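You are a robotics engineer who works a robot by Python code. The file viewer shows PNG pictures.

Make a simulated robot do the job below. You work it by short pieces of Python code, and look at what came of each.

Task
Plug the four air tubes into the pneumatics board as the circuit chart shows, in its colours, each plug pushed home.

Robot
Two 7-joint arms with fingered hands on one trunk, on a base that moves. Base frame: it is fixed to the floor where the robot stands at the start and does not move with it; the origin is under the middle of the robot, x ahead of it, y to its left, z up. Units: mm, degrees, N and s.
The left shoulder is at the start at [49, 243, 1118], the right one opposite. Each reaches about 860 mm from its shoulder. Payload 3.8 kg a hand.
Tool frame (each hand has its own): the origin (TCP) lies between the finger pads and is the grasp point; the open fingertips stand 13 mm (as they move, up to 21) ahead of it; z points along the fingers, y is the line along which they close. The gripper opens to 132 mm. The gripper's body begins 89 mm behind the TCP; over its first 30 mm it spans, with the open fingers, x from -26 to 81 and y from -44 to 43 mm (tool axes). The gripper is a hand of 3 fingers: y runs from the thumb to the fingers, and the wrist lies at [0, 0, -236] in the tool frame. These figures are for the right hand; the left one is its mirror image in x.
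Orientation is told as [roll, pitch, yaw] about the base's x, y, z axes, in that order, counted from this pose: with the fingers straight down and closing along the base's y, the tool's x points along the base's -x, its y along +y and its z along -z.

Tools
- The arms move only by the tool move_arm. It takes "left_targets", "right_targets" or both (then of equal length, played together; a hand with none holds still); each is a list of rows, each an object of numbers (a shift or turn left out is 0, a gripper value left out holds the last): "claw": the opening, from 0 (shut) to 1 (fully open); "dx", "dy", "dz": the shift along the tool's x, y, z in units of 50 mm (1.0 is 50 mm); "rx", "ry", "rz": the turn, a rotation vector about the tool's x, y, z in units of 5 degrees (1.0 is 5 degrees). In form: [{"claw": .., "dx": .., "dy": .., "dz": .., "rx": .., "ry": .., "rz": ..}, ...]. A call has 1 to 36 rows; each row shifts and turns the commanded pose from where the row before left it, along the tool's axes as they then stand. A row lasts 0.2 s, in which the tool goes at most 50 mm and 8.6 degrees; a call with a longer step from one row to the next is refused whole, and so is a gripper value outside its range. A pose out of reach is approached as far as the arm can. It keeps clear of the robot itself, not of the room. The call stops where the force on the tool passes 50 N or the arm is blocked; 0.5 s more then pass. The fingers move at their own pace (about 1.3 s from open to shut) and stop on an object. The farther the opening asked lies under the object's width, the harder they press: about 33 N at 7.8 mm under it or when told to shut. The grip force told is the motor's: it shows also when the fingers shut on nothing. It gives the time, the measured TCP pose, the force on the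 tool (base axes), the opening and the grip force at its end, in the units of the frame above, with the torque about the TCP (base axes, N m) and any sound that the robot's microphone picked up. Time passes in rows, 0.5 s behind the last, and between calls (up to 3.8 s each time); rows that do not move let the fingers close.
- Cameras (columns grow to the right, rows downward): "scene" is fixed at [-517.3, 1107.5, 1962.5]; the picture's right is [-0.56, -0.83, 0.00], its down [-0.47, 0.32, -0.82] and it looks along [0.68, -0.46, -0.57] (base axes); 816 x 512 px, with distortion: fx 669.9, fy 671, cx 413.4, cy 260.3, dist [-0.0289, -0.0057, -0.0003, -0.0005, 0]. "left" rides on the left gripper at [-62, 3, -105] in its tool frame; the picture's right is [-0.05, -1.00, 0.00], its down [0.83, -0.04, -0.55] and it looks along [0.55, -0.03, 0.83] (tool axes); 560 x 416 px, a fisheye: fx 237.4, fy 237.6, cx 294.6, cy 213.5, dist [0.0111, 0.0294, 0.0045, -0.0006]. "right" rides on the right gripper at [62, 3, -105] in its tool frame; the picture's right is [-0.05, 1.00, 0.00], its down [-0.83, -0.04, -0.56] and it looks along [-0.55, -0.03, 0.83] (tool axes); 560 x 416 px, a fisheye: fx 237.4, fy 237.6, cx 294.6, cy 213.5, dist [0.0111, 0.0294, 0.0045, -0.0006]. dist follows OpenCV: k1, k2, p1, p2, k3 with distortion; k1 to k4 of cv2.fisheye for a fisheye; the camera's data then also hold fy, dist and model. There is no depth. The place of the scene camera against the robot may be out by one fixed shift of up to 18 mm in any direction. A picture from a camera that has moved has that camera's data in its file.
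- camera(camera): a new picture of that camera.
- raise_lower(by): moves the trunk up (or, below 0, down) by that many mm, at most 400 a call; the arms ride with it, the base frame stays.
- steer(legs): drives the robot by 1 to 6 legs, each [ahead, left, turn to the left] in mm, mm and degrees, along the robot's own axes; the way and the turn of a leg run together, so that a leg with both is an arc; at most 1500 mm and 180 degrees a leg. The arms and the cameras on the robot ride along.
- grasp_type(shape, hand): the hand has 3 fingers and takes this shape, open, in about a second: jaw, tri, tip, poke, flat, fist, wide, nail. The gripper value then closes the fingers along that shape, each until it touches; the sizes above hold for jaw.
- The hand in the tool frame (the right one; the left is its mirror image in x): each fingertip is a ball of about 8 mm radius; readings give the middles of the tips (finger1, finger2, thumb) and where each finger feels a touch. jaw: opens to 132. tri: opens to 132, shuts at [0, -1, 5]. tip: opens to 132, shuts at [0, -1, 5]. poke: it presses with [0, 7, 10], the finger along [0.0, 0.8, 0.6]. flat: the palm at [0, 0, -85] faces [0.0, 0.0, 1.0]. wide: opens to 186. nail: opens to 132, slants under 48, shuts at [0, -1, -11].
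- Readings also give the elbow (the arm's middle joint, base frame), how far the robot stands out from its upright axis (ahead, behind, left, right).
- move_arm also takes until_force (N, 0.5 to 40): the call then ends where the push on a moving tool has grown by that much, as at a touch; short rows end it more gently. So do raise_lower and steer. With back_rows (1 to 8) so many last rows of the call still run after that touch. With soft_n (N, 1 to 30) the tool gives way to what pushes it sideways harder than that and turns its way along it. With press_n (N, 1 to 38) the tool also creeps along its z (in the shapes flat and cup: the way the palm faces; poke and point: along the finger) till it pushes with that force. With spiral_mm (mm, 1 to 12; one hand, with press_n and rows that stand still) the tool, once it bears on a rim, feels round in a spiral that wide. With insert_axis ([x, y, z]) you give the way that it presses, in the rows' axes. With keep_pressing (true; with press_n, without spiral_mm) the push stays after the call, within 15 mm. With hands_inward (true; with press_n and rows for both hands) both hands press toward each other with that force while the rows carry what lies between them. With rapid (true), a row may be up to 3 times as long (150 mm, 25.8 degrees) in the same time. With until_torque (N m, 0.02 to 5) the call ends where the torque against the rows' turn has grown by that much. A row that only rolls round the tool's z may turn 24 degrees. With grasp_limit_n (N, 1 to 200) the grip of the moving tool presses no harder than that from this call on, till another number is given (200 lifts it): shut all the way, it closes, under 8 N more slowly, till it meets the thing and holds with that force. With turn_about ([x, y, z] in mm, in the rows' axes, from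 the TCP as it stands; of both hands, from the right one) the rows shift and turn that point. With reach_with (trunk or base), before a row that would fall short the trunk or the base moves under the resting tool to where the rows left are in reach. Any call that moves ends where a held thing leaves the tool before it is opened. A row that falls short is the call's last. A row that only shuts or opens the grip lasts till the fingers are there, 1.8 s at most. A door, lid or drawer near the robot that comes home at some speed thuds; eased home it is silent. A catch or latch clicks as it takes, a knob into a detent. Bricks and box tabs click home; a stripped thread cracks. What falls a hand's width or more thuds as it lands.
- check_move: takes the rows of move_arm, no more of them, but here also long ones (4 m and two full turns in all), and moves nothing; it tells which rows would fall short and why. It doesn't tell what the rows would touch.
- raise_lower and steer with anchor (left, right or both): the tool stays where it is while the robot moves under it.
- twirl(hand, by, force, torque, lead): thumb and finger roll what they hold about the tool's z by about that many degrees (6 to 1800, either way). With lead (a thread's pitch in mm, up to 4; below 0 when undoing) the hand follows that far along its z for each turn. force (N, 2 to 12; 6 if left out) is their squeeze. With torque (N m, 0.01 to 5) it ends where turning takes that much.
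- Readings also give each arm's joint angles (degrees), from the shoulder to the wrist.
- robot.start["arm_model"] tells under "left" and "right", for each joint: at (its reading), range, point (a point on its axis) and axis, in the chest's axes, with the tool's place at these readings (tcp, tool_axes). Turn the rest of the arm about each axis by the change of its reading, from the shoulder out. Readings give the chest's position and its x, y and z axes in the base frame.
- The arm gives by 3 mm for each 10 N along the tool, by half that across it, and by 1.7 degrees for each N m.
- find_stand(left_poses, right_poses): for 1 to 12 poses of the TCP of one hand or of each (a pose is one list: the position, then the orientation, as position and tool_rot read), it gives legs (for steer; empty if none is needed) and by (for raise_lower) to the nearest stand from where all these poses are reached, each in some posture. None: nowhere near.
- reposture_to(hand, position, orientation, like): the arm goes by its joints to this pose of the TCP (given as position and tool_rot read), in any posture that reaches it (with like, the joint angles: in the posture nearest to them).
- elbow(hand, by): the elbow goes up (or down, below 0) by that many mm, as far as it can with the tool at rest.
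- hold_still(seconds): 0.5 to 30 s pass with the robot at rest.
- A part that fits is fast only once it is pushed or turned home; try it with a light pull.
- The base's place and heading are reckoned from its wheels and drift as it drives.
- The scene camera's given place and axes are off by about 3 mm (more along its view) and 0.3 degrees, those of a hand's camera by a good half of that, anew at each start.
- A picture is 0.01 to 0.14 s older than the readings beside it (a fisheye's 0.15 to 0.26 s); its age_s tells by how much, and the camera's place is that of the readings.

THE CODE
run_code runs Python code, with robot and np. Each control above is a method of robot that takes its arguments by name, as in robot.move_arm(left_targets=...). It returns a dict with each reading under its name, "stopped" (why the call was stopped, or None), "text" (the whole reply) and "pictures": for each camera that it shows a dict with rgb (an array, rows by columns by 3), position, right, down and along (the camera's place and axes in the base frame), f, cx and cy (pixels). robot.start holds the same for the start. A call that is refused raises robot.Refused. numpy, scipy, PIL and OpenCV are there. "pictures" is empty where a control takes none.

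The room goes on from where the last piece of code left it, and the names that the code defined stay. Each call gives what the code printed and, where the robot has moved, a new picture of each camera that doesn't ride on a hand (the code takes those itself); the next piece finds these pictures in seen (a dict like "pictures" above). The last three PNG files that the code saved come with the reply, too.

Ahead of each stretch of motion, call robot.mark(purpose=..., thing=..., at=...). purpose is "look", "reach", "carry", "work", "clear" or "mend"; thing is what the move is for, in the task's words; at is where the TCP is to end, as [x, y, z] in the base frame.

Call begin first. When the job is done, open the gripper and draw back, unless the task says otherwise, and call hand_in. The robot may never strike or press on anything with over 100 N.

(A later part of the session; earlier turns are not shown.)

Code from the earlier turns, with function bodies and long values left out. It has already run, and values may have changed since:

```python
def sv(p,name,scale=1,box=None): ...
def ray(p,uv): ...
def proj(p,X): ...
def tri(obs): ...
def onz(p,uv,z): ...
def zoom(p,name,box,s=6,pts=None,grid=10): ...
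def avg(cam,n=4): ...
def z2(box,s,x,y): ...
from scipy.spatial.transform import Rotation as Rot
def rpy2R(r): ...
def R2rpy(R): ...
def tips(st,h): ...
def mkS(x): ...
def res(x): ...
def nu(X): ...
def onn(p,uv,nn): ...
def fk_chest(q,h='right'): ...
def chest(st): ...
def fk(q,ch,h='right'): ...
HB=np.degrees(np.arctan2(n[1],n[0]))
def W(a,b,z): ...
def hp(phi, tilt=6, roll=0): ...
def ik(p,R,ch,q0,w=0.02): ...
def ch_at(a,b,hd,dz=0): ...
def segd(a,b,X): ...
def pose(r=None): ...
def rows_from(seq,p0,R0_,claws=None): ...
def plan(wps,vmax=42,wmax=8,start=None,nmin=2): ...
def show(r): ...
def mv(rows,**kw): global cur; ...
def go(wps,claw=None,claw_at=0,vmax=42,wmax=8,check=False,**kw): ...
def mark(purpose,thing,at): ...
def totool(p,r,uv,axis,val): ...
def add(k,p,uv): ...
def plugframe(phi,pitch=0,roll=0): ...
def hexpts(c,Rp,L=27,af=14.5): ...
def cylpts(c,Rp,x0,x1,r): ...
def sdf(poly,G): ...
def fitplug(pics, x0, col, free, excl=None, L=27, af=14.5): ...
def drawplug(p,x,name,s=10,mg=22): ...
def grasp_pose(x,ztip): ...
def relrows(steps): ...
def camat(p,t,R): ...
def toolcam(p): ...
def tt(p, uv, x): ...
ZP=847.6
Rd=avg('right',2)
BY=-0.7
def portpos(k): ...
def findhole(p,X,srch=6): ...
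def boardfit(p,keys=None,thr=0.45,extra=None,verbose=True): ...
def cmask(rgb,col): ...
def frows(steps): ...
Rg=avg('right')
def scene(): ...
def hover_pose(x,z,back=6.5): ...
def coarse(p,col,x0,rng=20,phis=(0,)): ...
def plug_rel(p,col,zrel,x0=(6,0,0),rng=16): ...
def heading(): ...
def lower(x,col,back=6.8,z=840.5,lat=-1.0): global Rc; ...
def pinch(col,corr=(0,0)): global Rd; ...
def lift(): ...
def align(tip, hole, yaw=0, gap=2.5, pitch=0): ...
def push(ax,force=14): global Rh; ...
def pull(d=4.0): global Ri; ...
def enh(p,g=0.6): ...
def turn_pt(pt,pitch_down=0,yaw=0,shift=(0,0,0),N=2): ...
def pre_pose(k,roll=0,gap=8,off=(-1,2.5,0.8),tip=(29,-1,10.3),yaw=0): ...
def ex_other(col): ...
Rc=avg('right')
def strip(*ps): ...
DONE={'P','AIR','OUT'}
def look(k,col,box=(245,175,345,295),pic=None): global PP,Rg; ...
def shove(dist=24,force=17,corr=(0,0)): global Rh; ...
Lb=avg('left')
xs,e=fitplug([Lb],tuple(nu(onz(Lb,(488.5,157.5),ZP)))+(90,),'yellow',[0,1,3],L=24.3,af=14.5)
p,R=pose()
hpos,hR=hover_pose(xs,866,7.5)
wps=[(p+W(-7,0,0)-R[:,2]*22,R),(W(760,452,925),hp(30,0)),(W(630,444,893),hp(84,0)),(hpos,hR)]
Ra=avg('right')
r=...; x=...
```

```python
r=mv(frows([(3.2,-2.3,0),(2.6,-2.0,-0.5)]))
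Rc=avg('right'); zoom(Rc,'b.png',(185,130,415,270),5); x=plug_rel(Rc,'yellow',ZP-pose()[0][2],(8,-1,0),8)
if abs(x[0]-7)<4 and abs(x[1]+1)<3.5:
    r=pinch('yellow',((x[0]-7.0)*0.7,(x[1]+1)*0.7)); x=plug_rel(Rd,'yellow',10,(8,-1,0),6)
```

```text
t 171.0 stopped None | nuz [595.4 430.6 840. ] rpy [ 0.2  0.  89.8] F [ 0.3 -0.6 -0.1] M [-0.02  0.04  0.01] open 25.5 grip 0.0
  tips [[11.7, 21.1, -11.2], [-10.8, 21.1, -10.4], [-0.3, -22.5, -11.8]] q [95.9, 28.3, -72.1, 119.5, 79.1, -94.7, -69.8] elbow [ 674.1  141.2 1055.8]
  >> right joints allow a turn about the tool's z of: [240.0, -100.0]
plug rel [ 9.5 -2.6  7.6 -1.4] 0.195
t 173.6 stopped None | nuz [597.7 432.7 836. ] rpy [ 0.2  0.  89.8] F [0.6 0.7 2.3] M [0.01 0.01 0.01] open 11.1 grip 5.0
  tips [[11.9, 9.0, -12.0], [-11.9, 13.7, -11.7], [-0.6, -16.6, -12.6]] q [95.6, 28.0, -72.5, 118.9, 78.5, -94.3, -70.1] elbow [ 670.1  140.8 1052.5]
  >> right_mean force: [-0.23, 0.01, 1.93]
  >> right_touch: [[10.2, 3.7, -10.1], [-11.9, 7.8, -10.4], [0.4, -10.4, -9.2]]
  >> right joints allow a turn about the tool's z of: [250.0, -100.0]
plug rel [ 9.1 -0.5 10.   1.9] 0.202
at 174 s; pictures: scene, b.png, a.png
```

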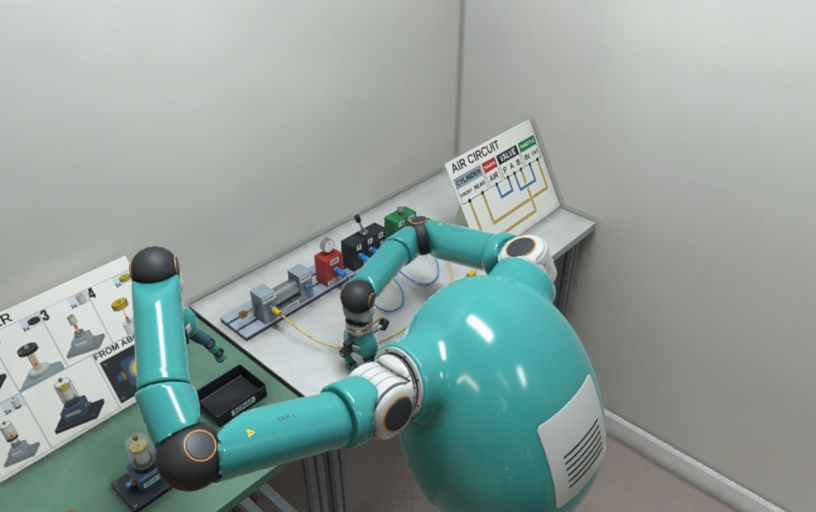

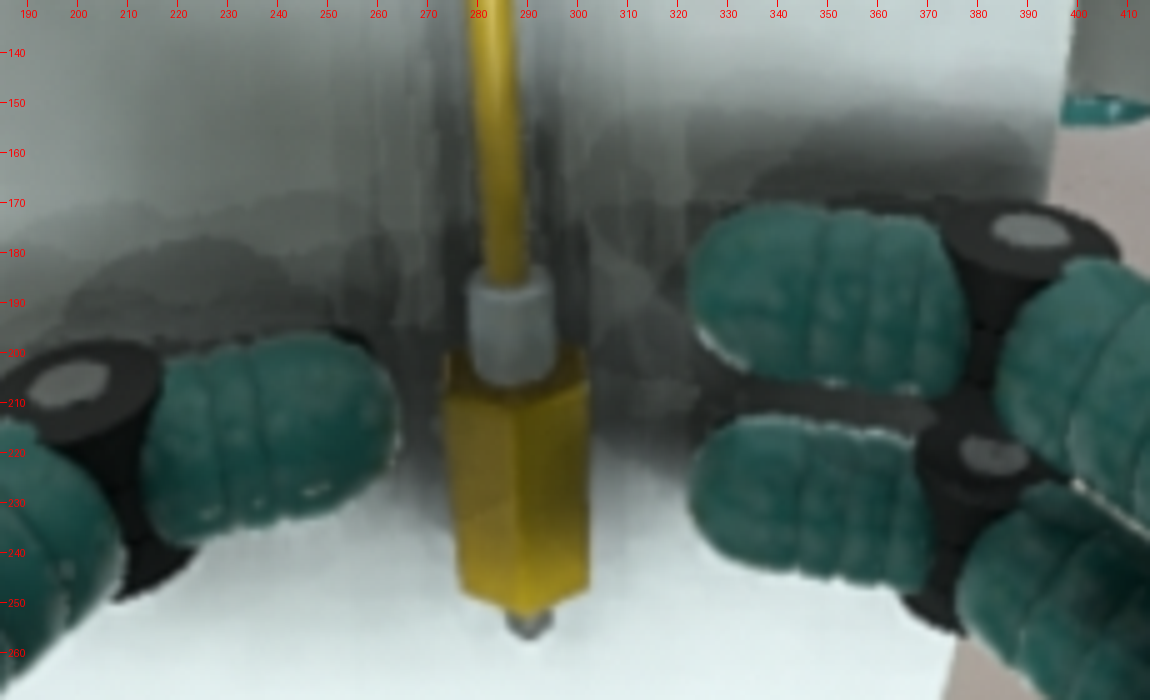

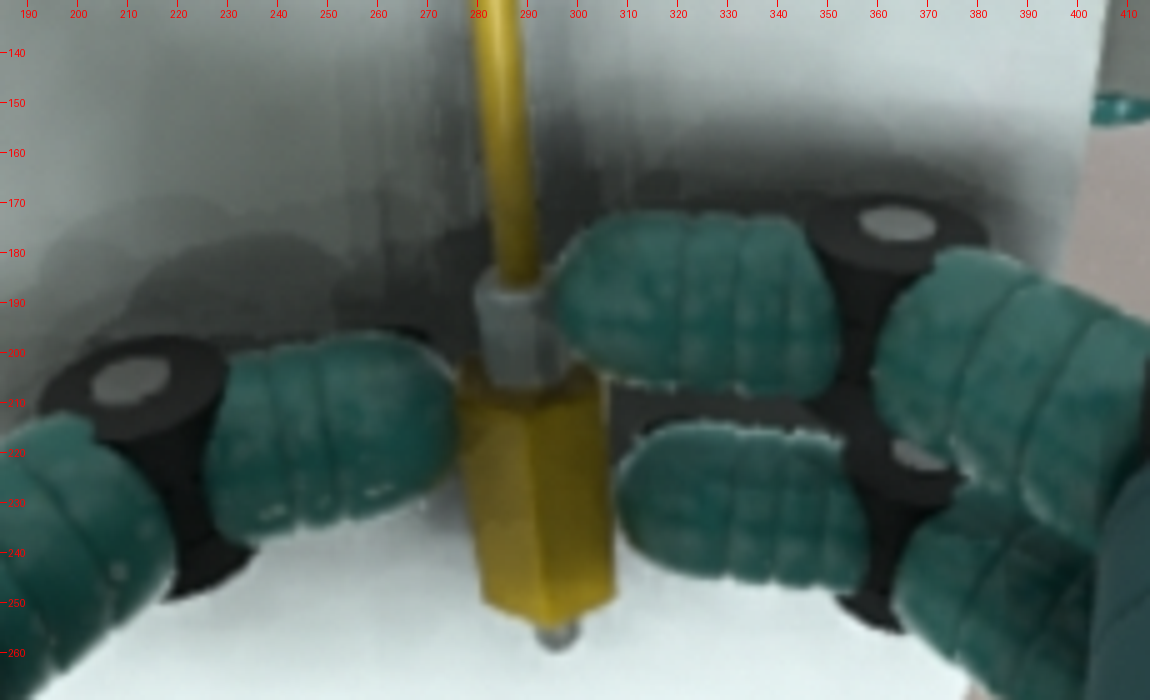

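```python
pp,pR=pre_pose('REAR',0,10,off=(-0.5,2.0,1.0),tip=(30.5,0,10),yaw=-2.5); print(nu(pp))
mark('carry','yellow air tube, left plug',pp)
lift()
go([(W(650,415,900),hp(66,0)),(W(760,362,908),hp(20,0)),(W(815,344,894),hp(0,0)),(pp,pR)],None,vmax=32,grasp_limit_n=20)
rel=look('REAR','yellow'); sv(Rg,'r.png',2); strip(Rd,Rg)
```

```text
[838.4 343.  892. ]
t 174.6 stopped None | nuz [597.3 432.8 855.2] rpy [ 0.2 -0.1 89.8] F [-1.  -1.3 -0.7] M [ 0.03  0.   -0.01] open 10.3 grip 5.3
  tips [[11.9, 9.0, -12.0], [-11.7, 13.2, -10.8], [0.3, -16.3, -11.5]] q [97.3, 28.3, -70.5, 119.5, 81.1, -95.7, -69.6] elbow [ 673.3  142.1 1064.1]
  >> right_touch: [[11.3, 2.5, -11.2], [-12.3, 7.3, -11.8], [0.2, -9.3, -10.4]]
  >> right joints allow a turn about the tool's z of: [240.0, -100.0]
t 177.6 stopped None | nuz [839.9 343.5 892.7] rpy [-0.5 -0.2 -3.2] F [ 0.3 -0.2 -0.1] M [-0.   -0.01  0.  ] open 7.0 grip 19.9
  tips [[11.6, 7.7, -10.8], [-12.2, 12.3, -11.9], [0.5, -14.5, -12.1]] q [99.7, 37.4, -63.0, 78.9, 82.6, -96.8, -25.3] elbow [ 672.5  100.4 1101.2]
  >> right_touch: [[11.1, 1.6, -9.7], [-11.5, 6.8, -11.0], [0.2, -7.9, -9.7]]
  >> right joints allow a turn about the tool's z of: [200.0, -140.0]
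holes {'REAR': [296.5, 265.5]} 
 shift [ 0.02  2.13 -0.21  0.02  0.01  0.02] res px [-0.  0.]
REAR rel [39.6  0.   7.9]
at 178 s; pictures: scene, a.png, r.png, c.png
```

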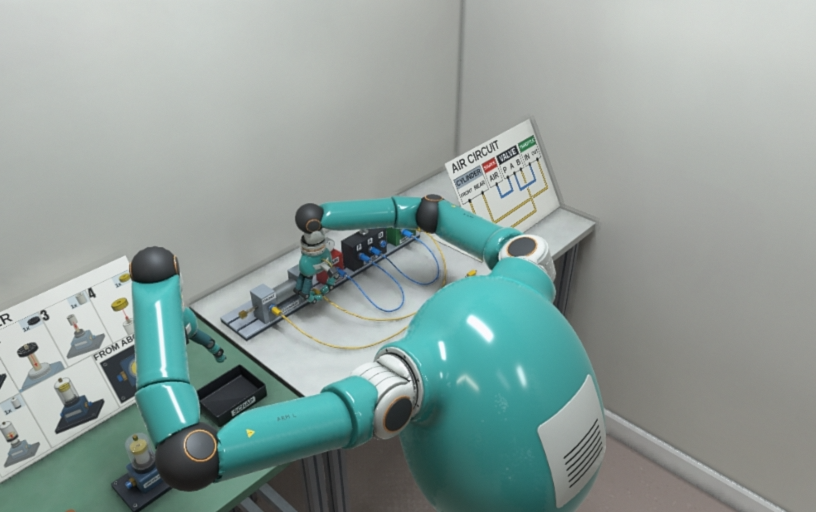

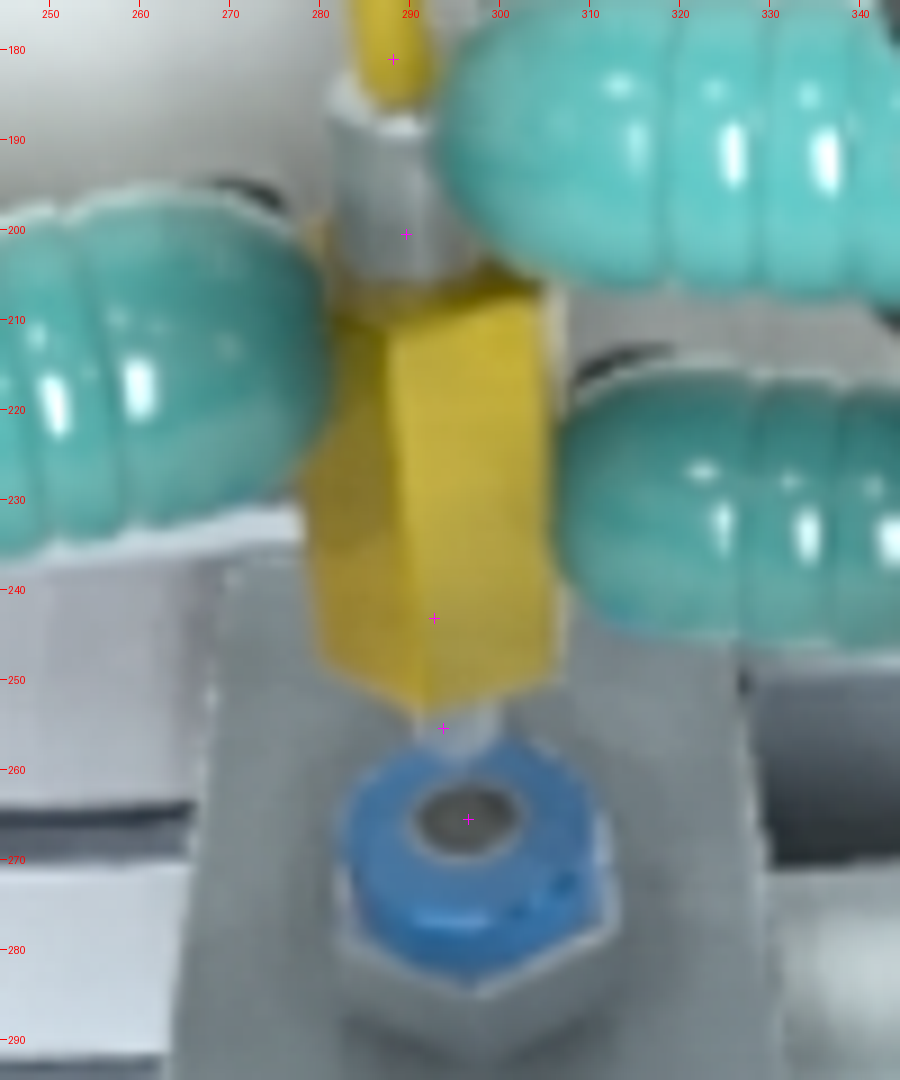

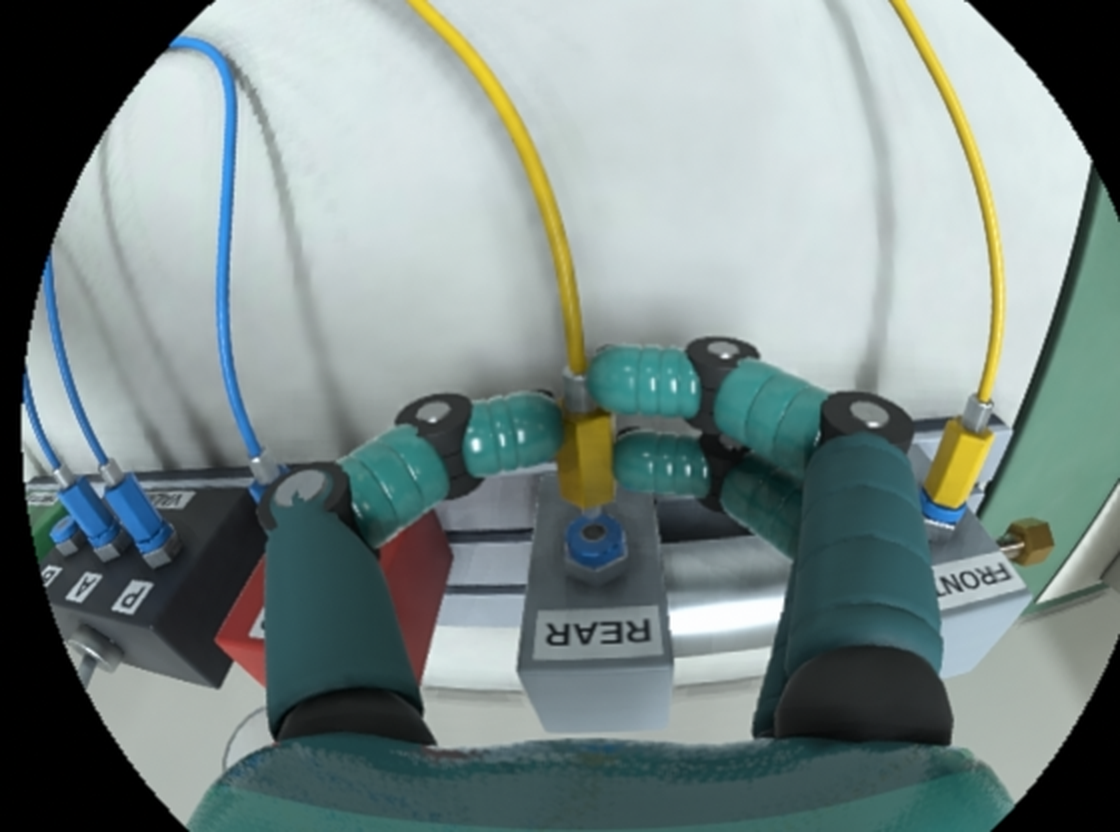

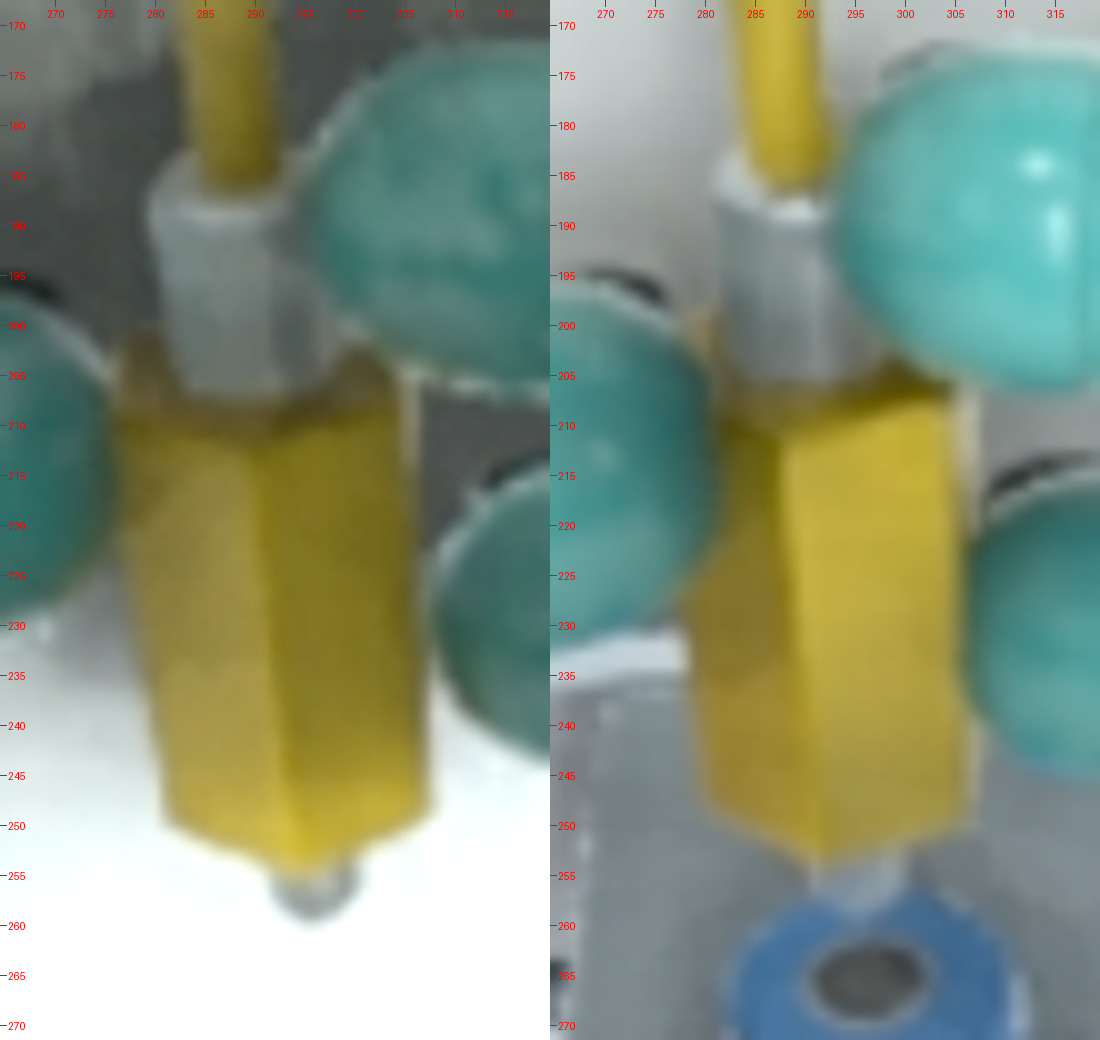

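```python
p,R=pose(); print(nu(p))
rel=look('REAR','yellow'); print(rel)
S=scene()
from PIL import Image
Image.fromarray(np.clip(S['rgb'],0,255).astype(np.uint8)).resize((1632,1024),Image.LANCZOS).save('scene_now.png')
```

```text
[839.9 343.5 892.7]
holes {'REAR': [296.5, 265.5]} 
 shift [ 0.02  2.13 -0.21  0.02  0.01  0.02] res px [-0.  0.]
REAR rel [39.6  0.   7.9]
[3.95579970e+01 1.40739129e-02 7.94303122e+00]
at 178 s; pictures: a.png, scene_now.png
```

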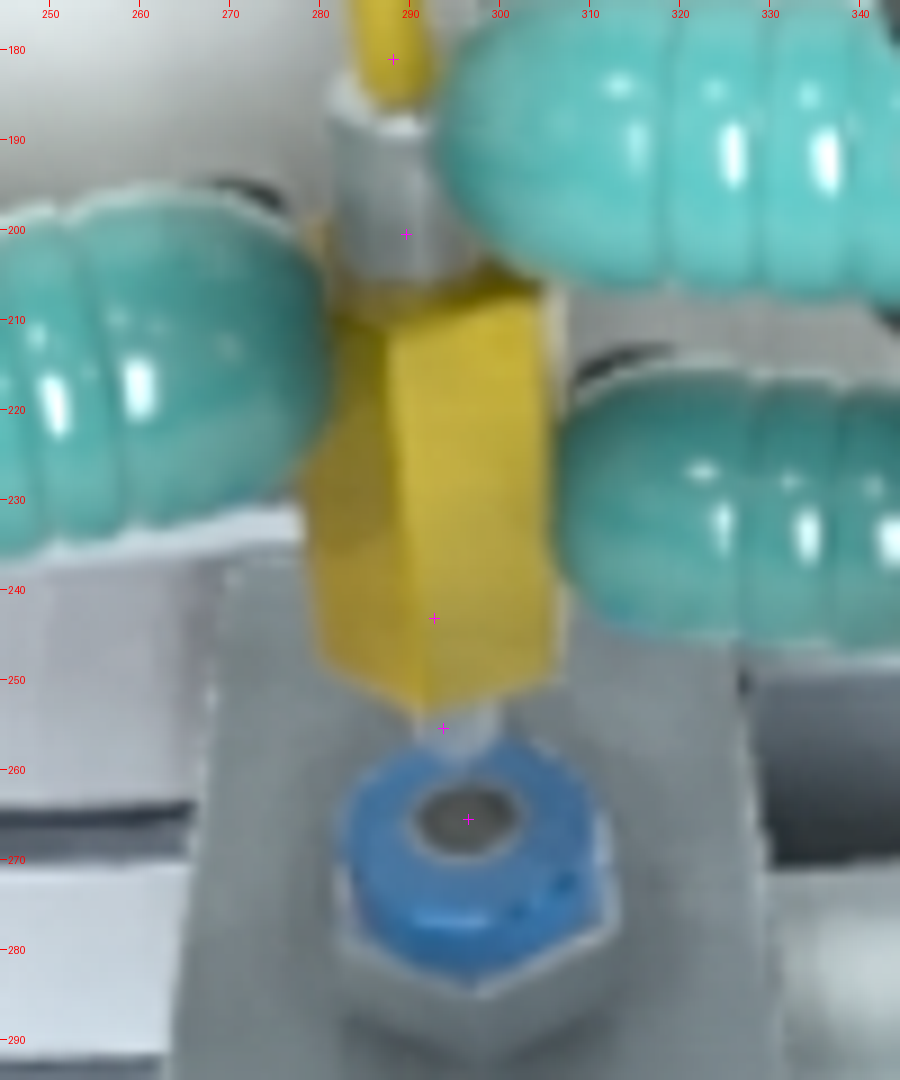

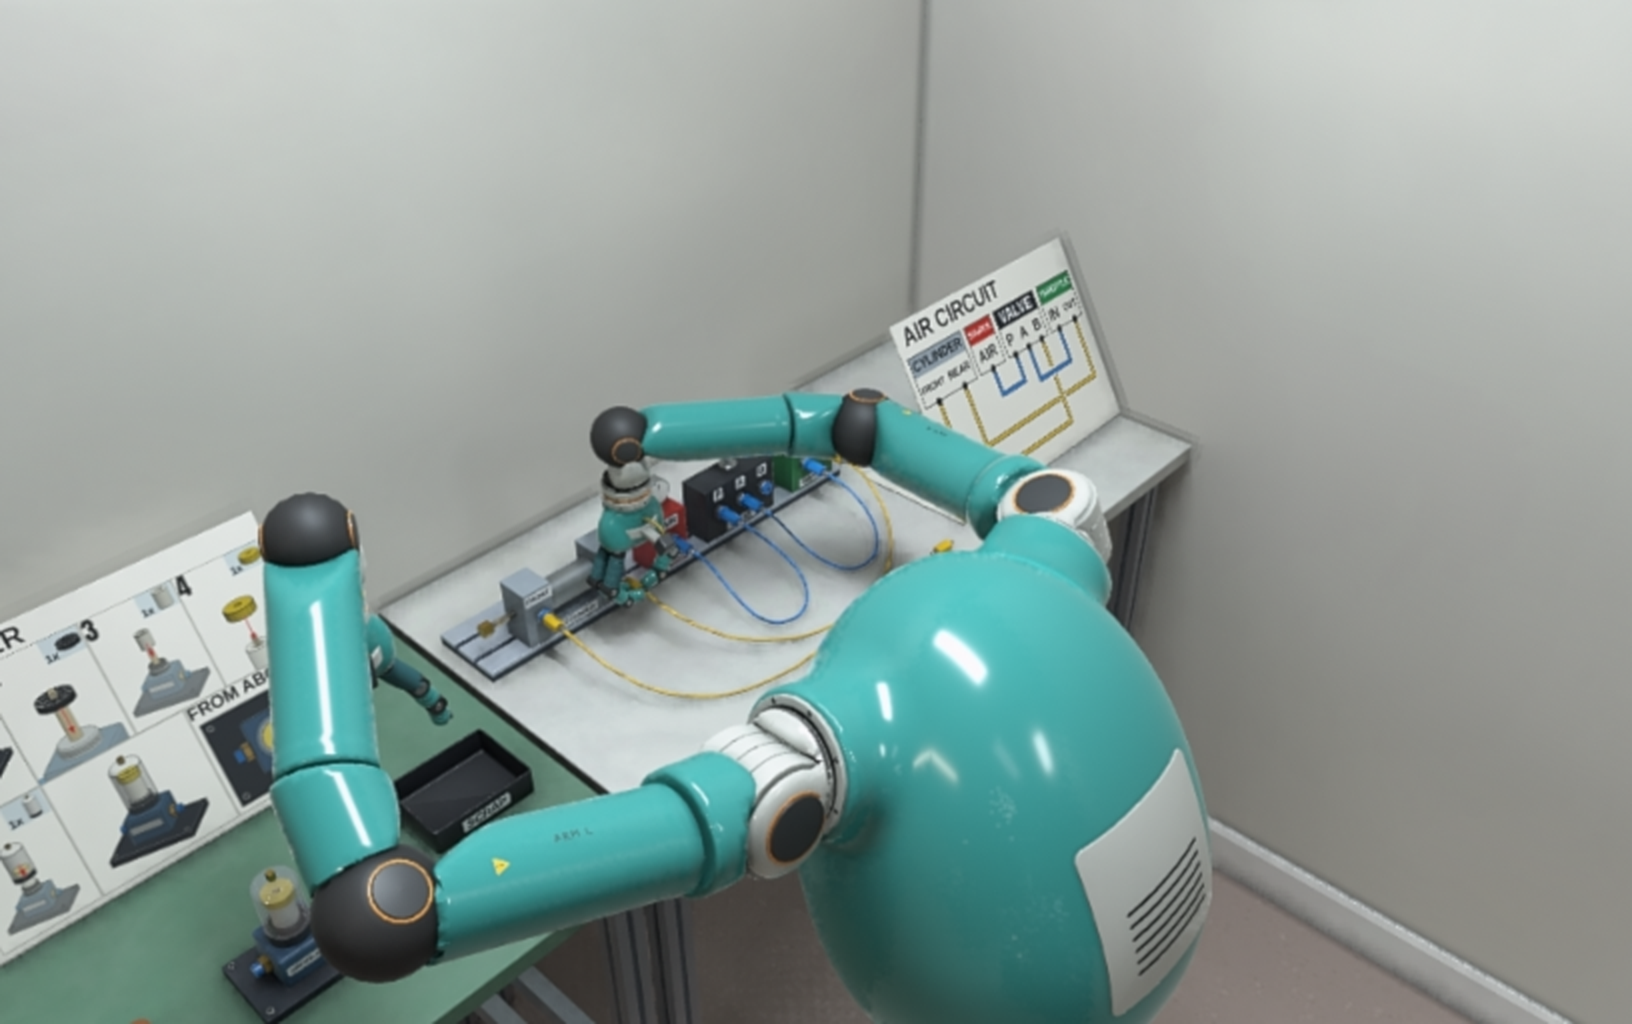

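```python
p,R=pose()
mark('work','yellow tube plug into REAR',p+plugframe(BY)[:,0]*22)
print(align((30.3,-0.2,9.8),(38.5,0,9.0),yaw=-1.2,gap=3,pitch=0) if False else '')
# sign check of the yaw before moving
for yw in (1.2,-1.2):
    Rn=R@Rot.from_rotvec(np.radians([0,0,-yw])).as_matrix()
    f=-Rn[:,0]; print(yw, np.degrees(np.arctan2(f[1],f[0]))-HB)
f=-R[:,0]; print('now',np.degrees(np.arctan2(f[1],f[0]))-HB,'BY',BY)
strip(Rd,Rg)
```

```text
1.2 -1.9680181645493562
-1.2 -4.367941423503087
now -3.167979028582147 BY -0.7
at 178 s; pictures: c.png
```

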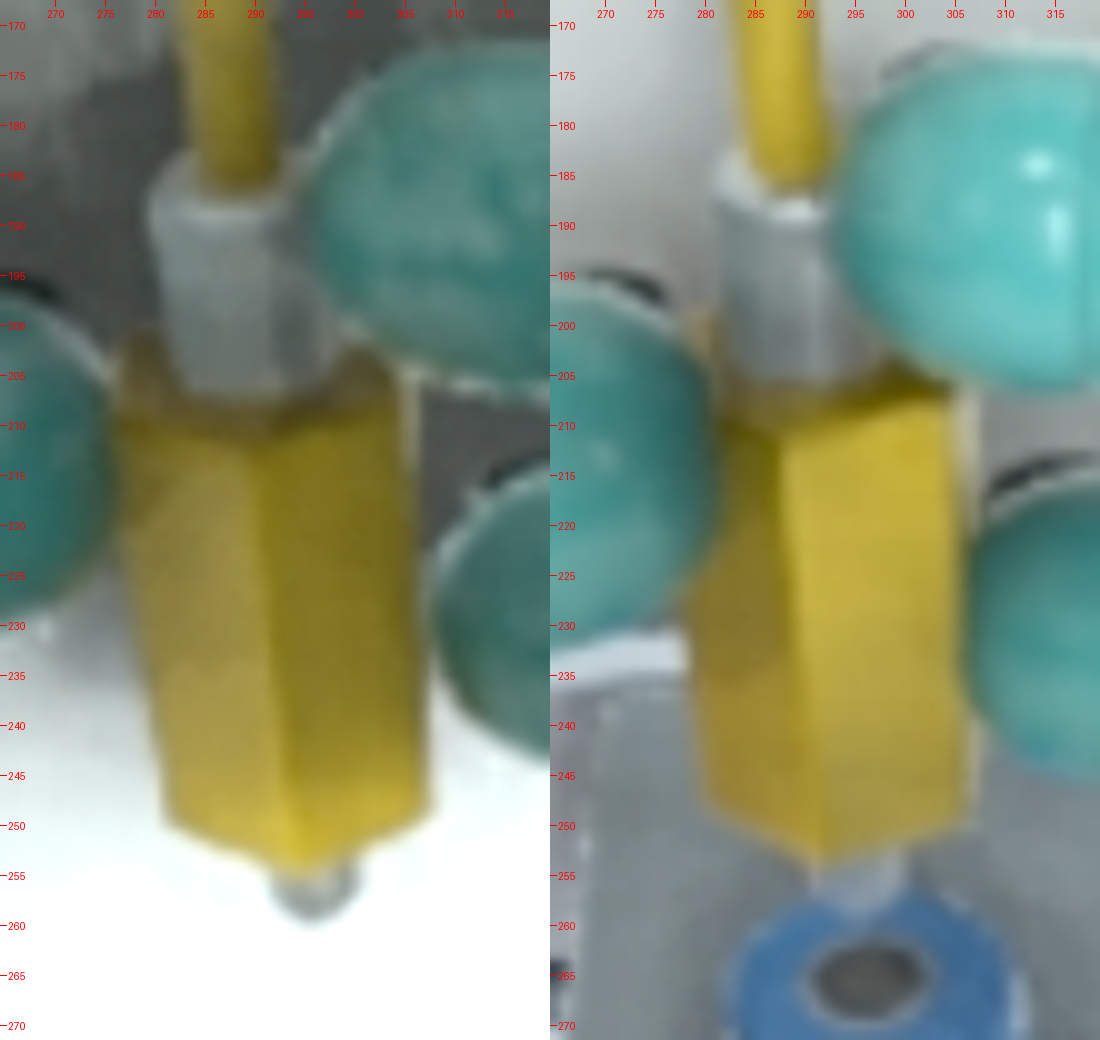

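```python
print(align((30.3,-0.2,9.8),(38.5,0,9.0),yaw=1.3,gap=3,pitch=0))
print(nu(pose()[0]))
rel=look('REAR','yellow')
```

```text
t 178.4 stopped None | nuz [843.3 342.  891.5] rpy [-0.2 -0.2 -1.8] F [-0.2  0.4  0.8] M [-0.01 -0.01  0.  ] open 7.0 grip 19.8
  tips [[11.6, 7.7, -10.8], [-12.2, 12.3, -11.9], [0.5, -14.5, -12.1]] q [99.7, 37.3, -63.0, 77.9, 82.5, -96.4, -27.5] elbow [ 676.1  103.1 1099. ]
  >> right_touch: [[10.3, 1.4, -10.1], [-11.7, 7.6, -11.3], [-0.4, -7.8, -9.7]]
  >> right joints allow a turn about the tool's z of: [200.0, -140.0]
[-0.9997868   0.02041259  0.00311151]
[843.3 342.  891.5]
holes {'REAR': [295.6, 262.4]} 
 shift [-0.23  1.38 -0.35  0.01  0.01  0.01] res px [-0.  0.]
REAR rel [35.8 -0.3  9. ]
at 178 s; pictures: scene, a.png
```

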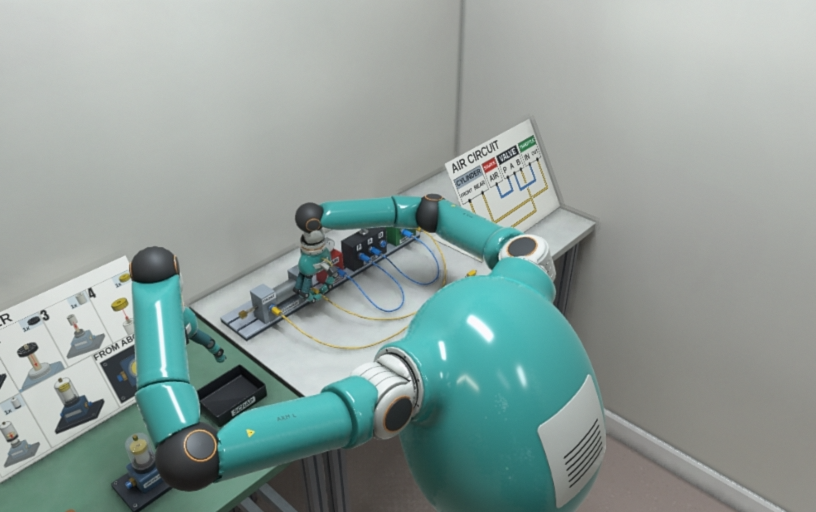

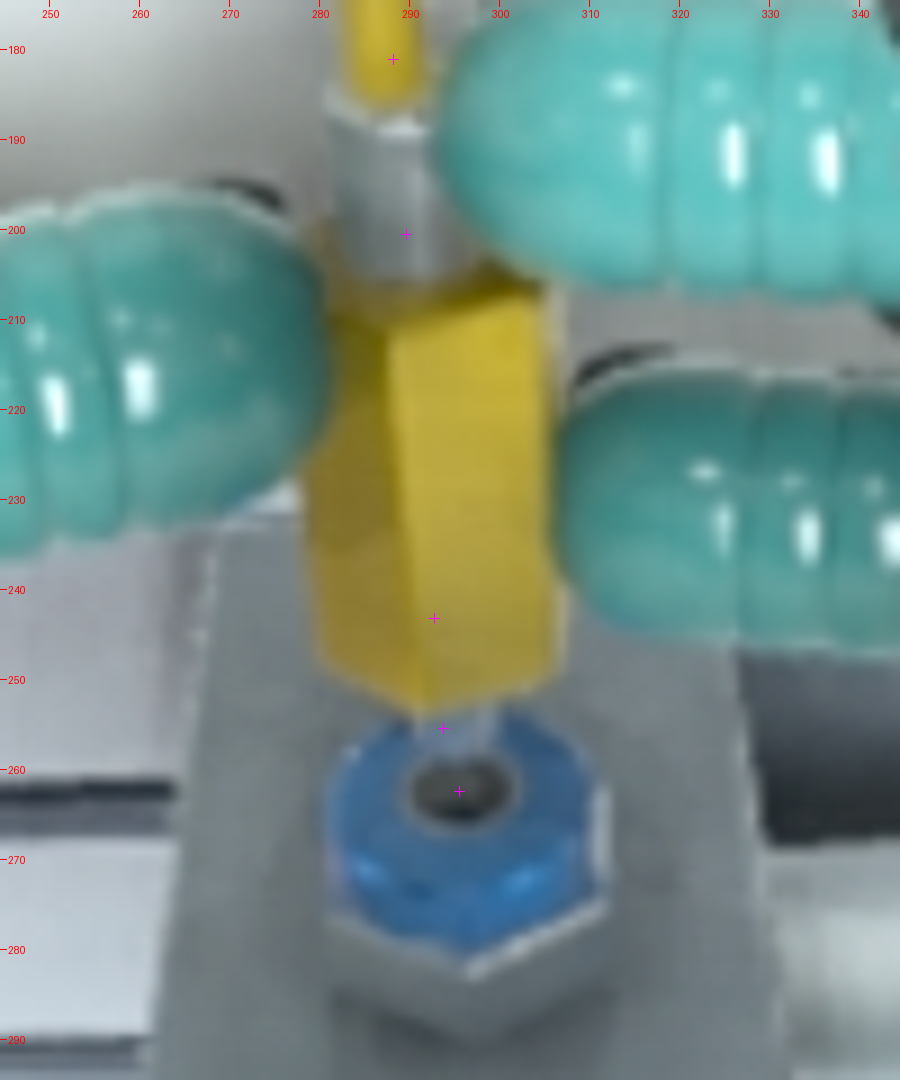

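```python
r=shove(26,17,(0,0))
print(r['text'][-600:])
if 'snap' in r['text']:
    r2=pull(4.0)
```

```text
t 182.9 stopped stopped in row 20 (right hand): the force on the tool changed by as much as was asked; the commanded pose now lies on the row's line, as far along as the tool got | nuz [858.8 343.6 894.1] rpy [-0.3 -0.1 -1.5] F [-4.9  0.2  1.7] M [ 0.   -0.04  0.03] open 6.4 grip 20.2
  tips [[11.6, 7.7, -10.8], [-12.2, 12.3, -11.9], [0.5, -14.5, -12.1]] q [100.5, 35.8, -63.0, 73.2, 82.2, -96.3, -30.9] elbow [ 672.6  112.1 1100.5]
  >> right_touch: [[11.3, 3.2, -9.8], [-12.9, 7.0, -9.8], [-0.1, -7.6, -10.0]]
  >> right joints allow a turn about the tool's z of: [210.0, -140.0]
  >> heard: snap
  >> stopped in row 20 (right hand): the force on the tool changed by as much as was asked; the commanded pose now lies on the row's line, as far along as the tool got

right_joint angles: [100.5, 35.8, -63.0, 73.2, 82.2, -96.3, -30.9]
right_elbow: [626.6, 269.0, 1100.5]
right joints allow a turn about the tool's z of: [210.0, -140.0]
trunk travel left (down, up): [-418.0, 63.0]
robot x, y, heading: [181.3, 455.9, 13.9]
stands out: [623.0, 280.0, 618.0, 361.0]
chest position: [207.1, 461.1, 1119.1]
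chest axes: [[0.9059, 0.2221, -0.3605], [-0.2382, 0.9712, 0.0], [0.3501, 0.0859, 0.9328]]
heard: snap
stopped in row 20 (right hand): the force on the tool changed by as much as was asked; the commanded pose now lies on the row's line, as far along as the tool got
t 184.2 stopped None | nuz [856.9 343.5 893.1] rpy [-0.3 -0.2 -1.7] F [3.3 0.6 1.9] M [-0.01 -0.02  0.  ] open 6.4 grip 19.8
  tips [[11.6, 7.7, -10.8], [-12.2, 12.3, -11.9], [0.0, -14.1, -11.8]] q [100.4, 35.9, -62.9, 73.7, 82.1, -96.4, -30.5] elbow [ 672.   106.3 1103.5]
  >> right_mean force: [2.57, 1.64, 1.92]
  >> right_touch: [[11.2, 1.7, -10.2], [-11.8, 7.6, -9.6], [-0.3, -8.3, -10.4]]
  >> right joints allow a turn about the tool's z of: [210.0, -140.0]
at 184 s; pictures: scene, b.png, c.png
```

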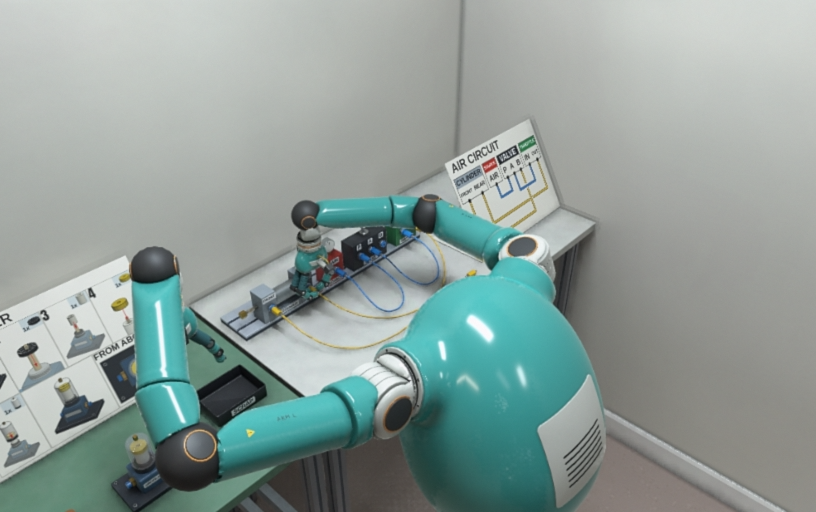

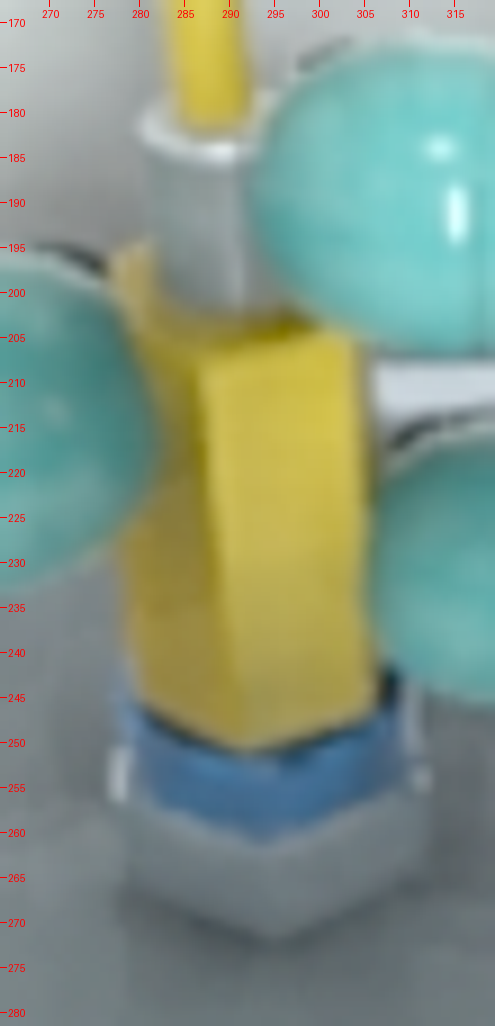

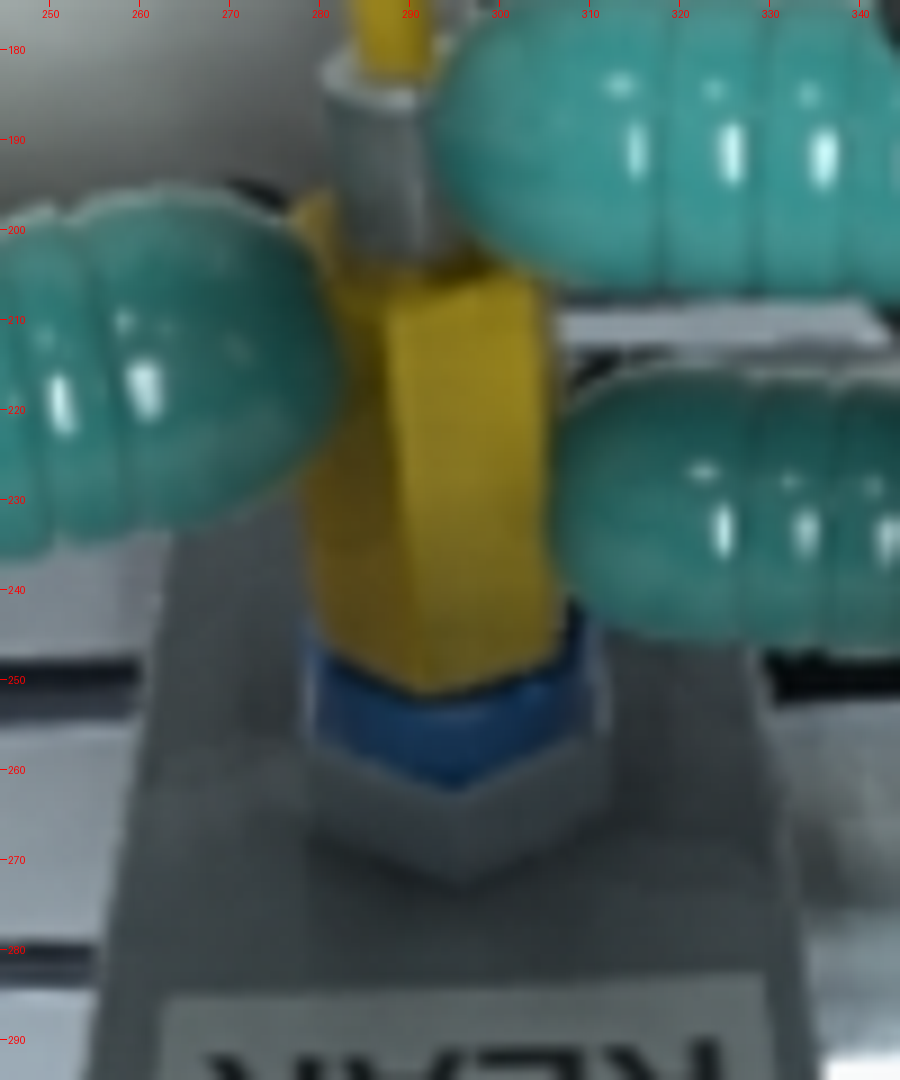

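```python
DONE.add('REAR')
S=scene()
zoom(S,'a.png',(395,215,515,305),10)
Rw=avg('right',4); Lw=avg('left',4)
Image.fromarray(np.clip(Rw['rgb'],0,255).astype(np.uint8)).resize((1400,1040),Image.LANCZOS).save('b.png')
Image.fromarray(np.clip(Lw['rgb'],0,255).astype(np.uint8)).resize((1400,1040),Image.LANCZOS).save('c.png')
```

```text
at 184 s; pictures: a.png, b.png, c.png
```

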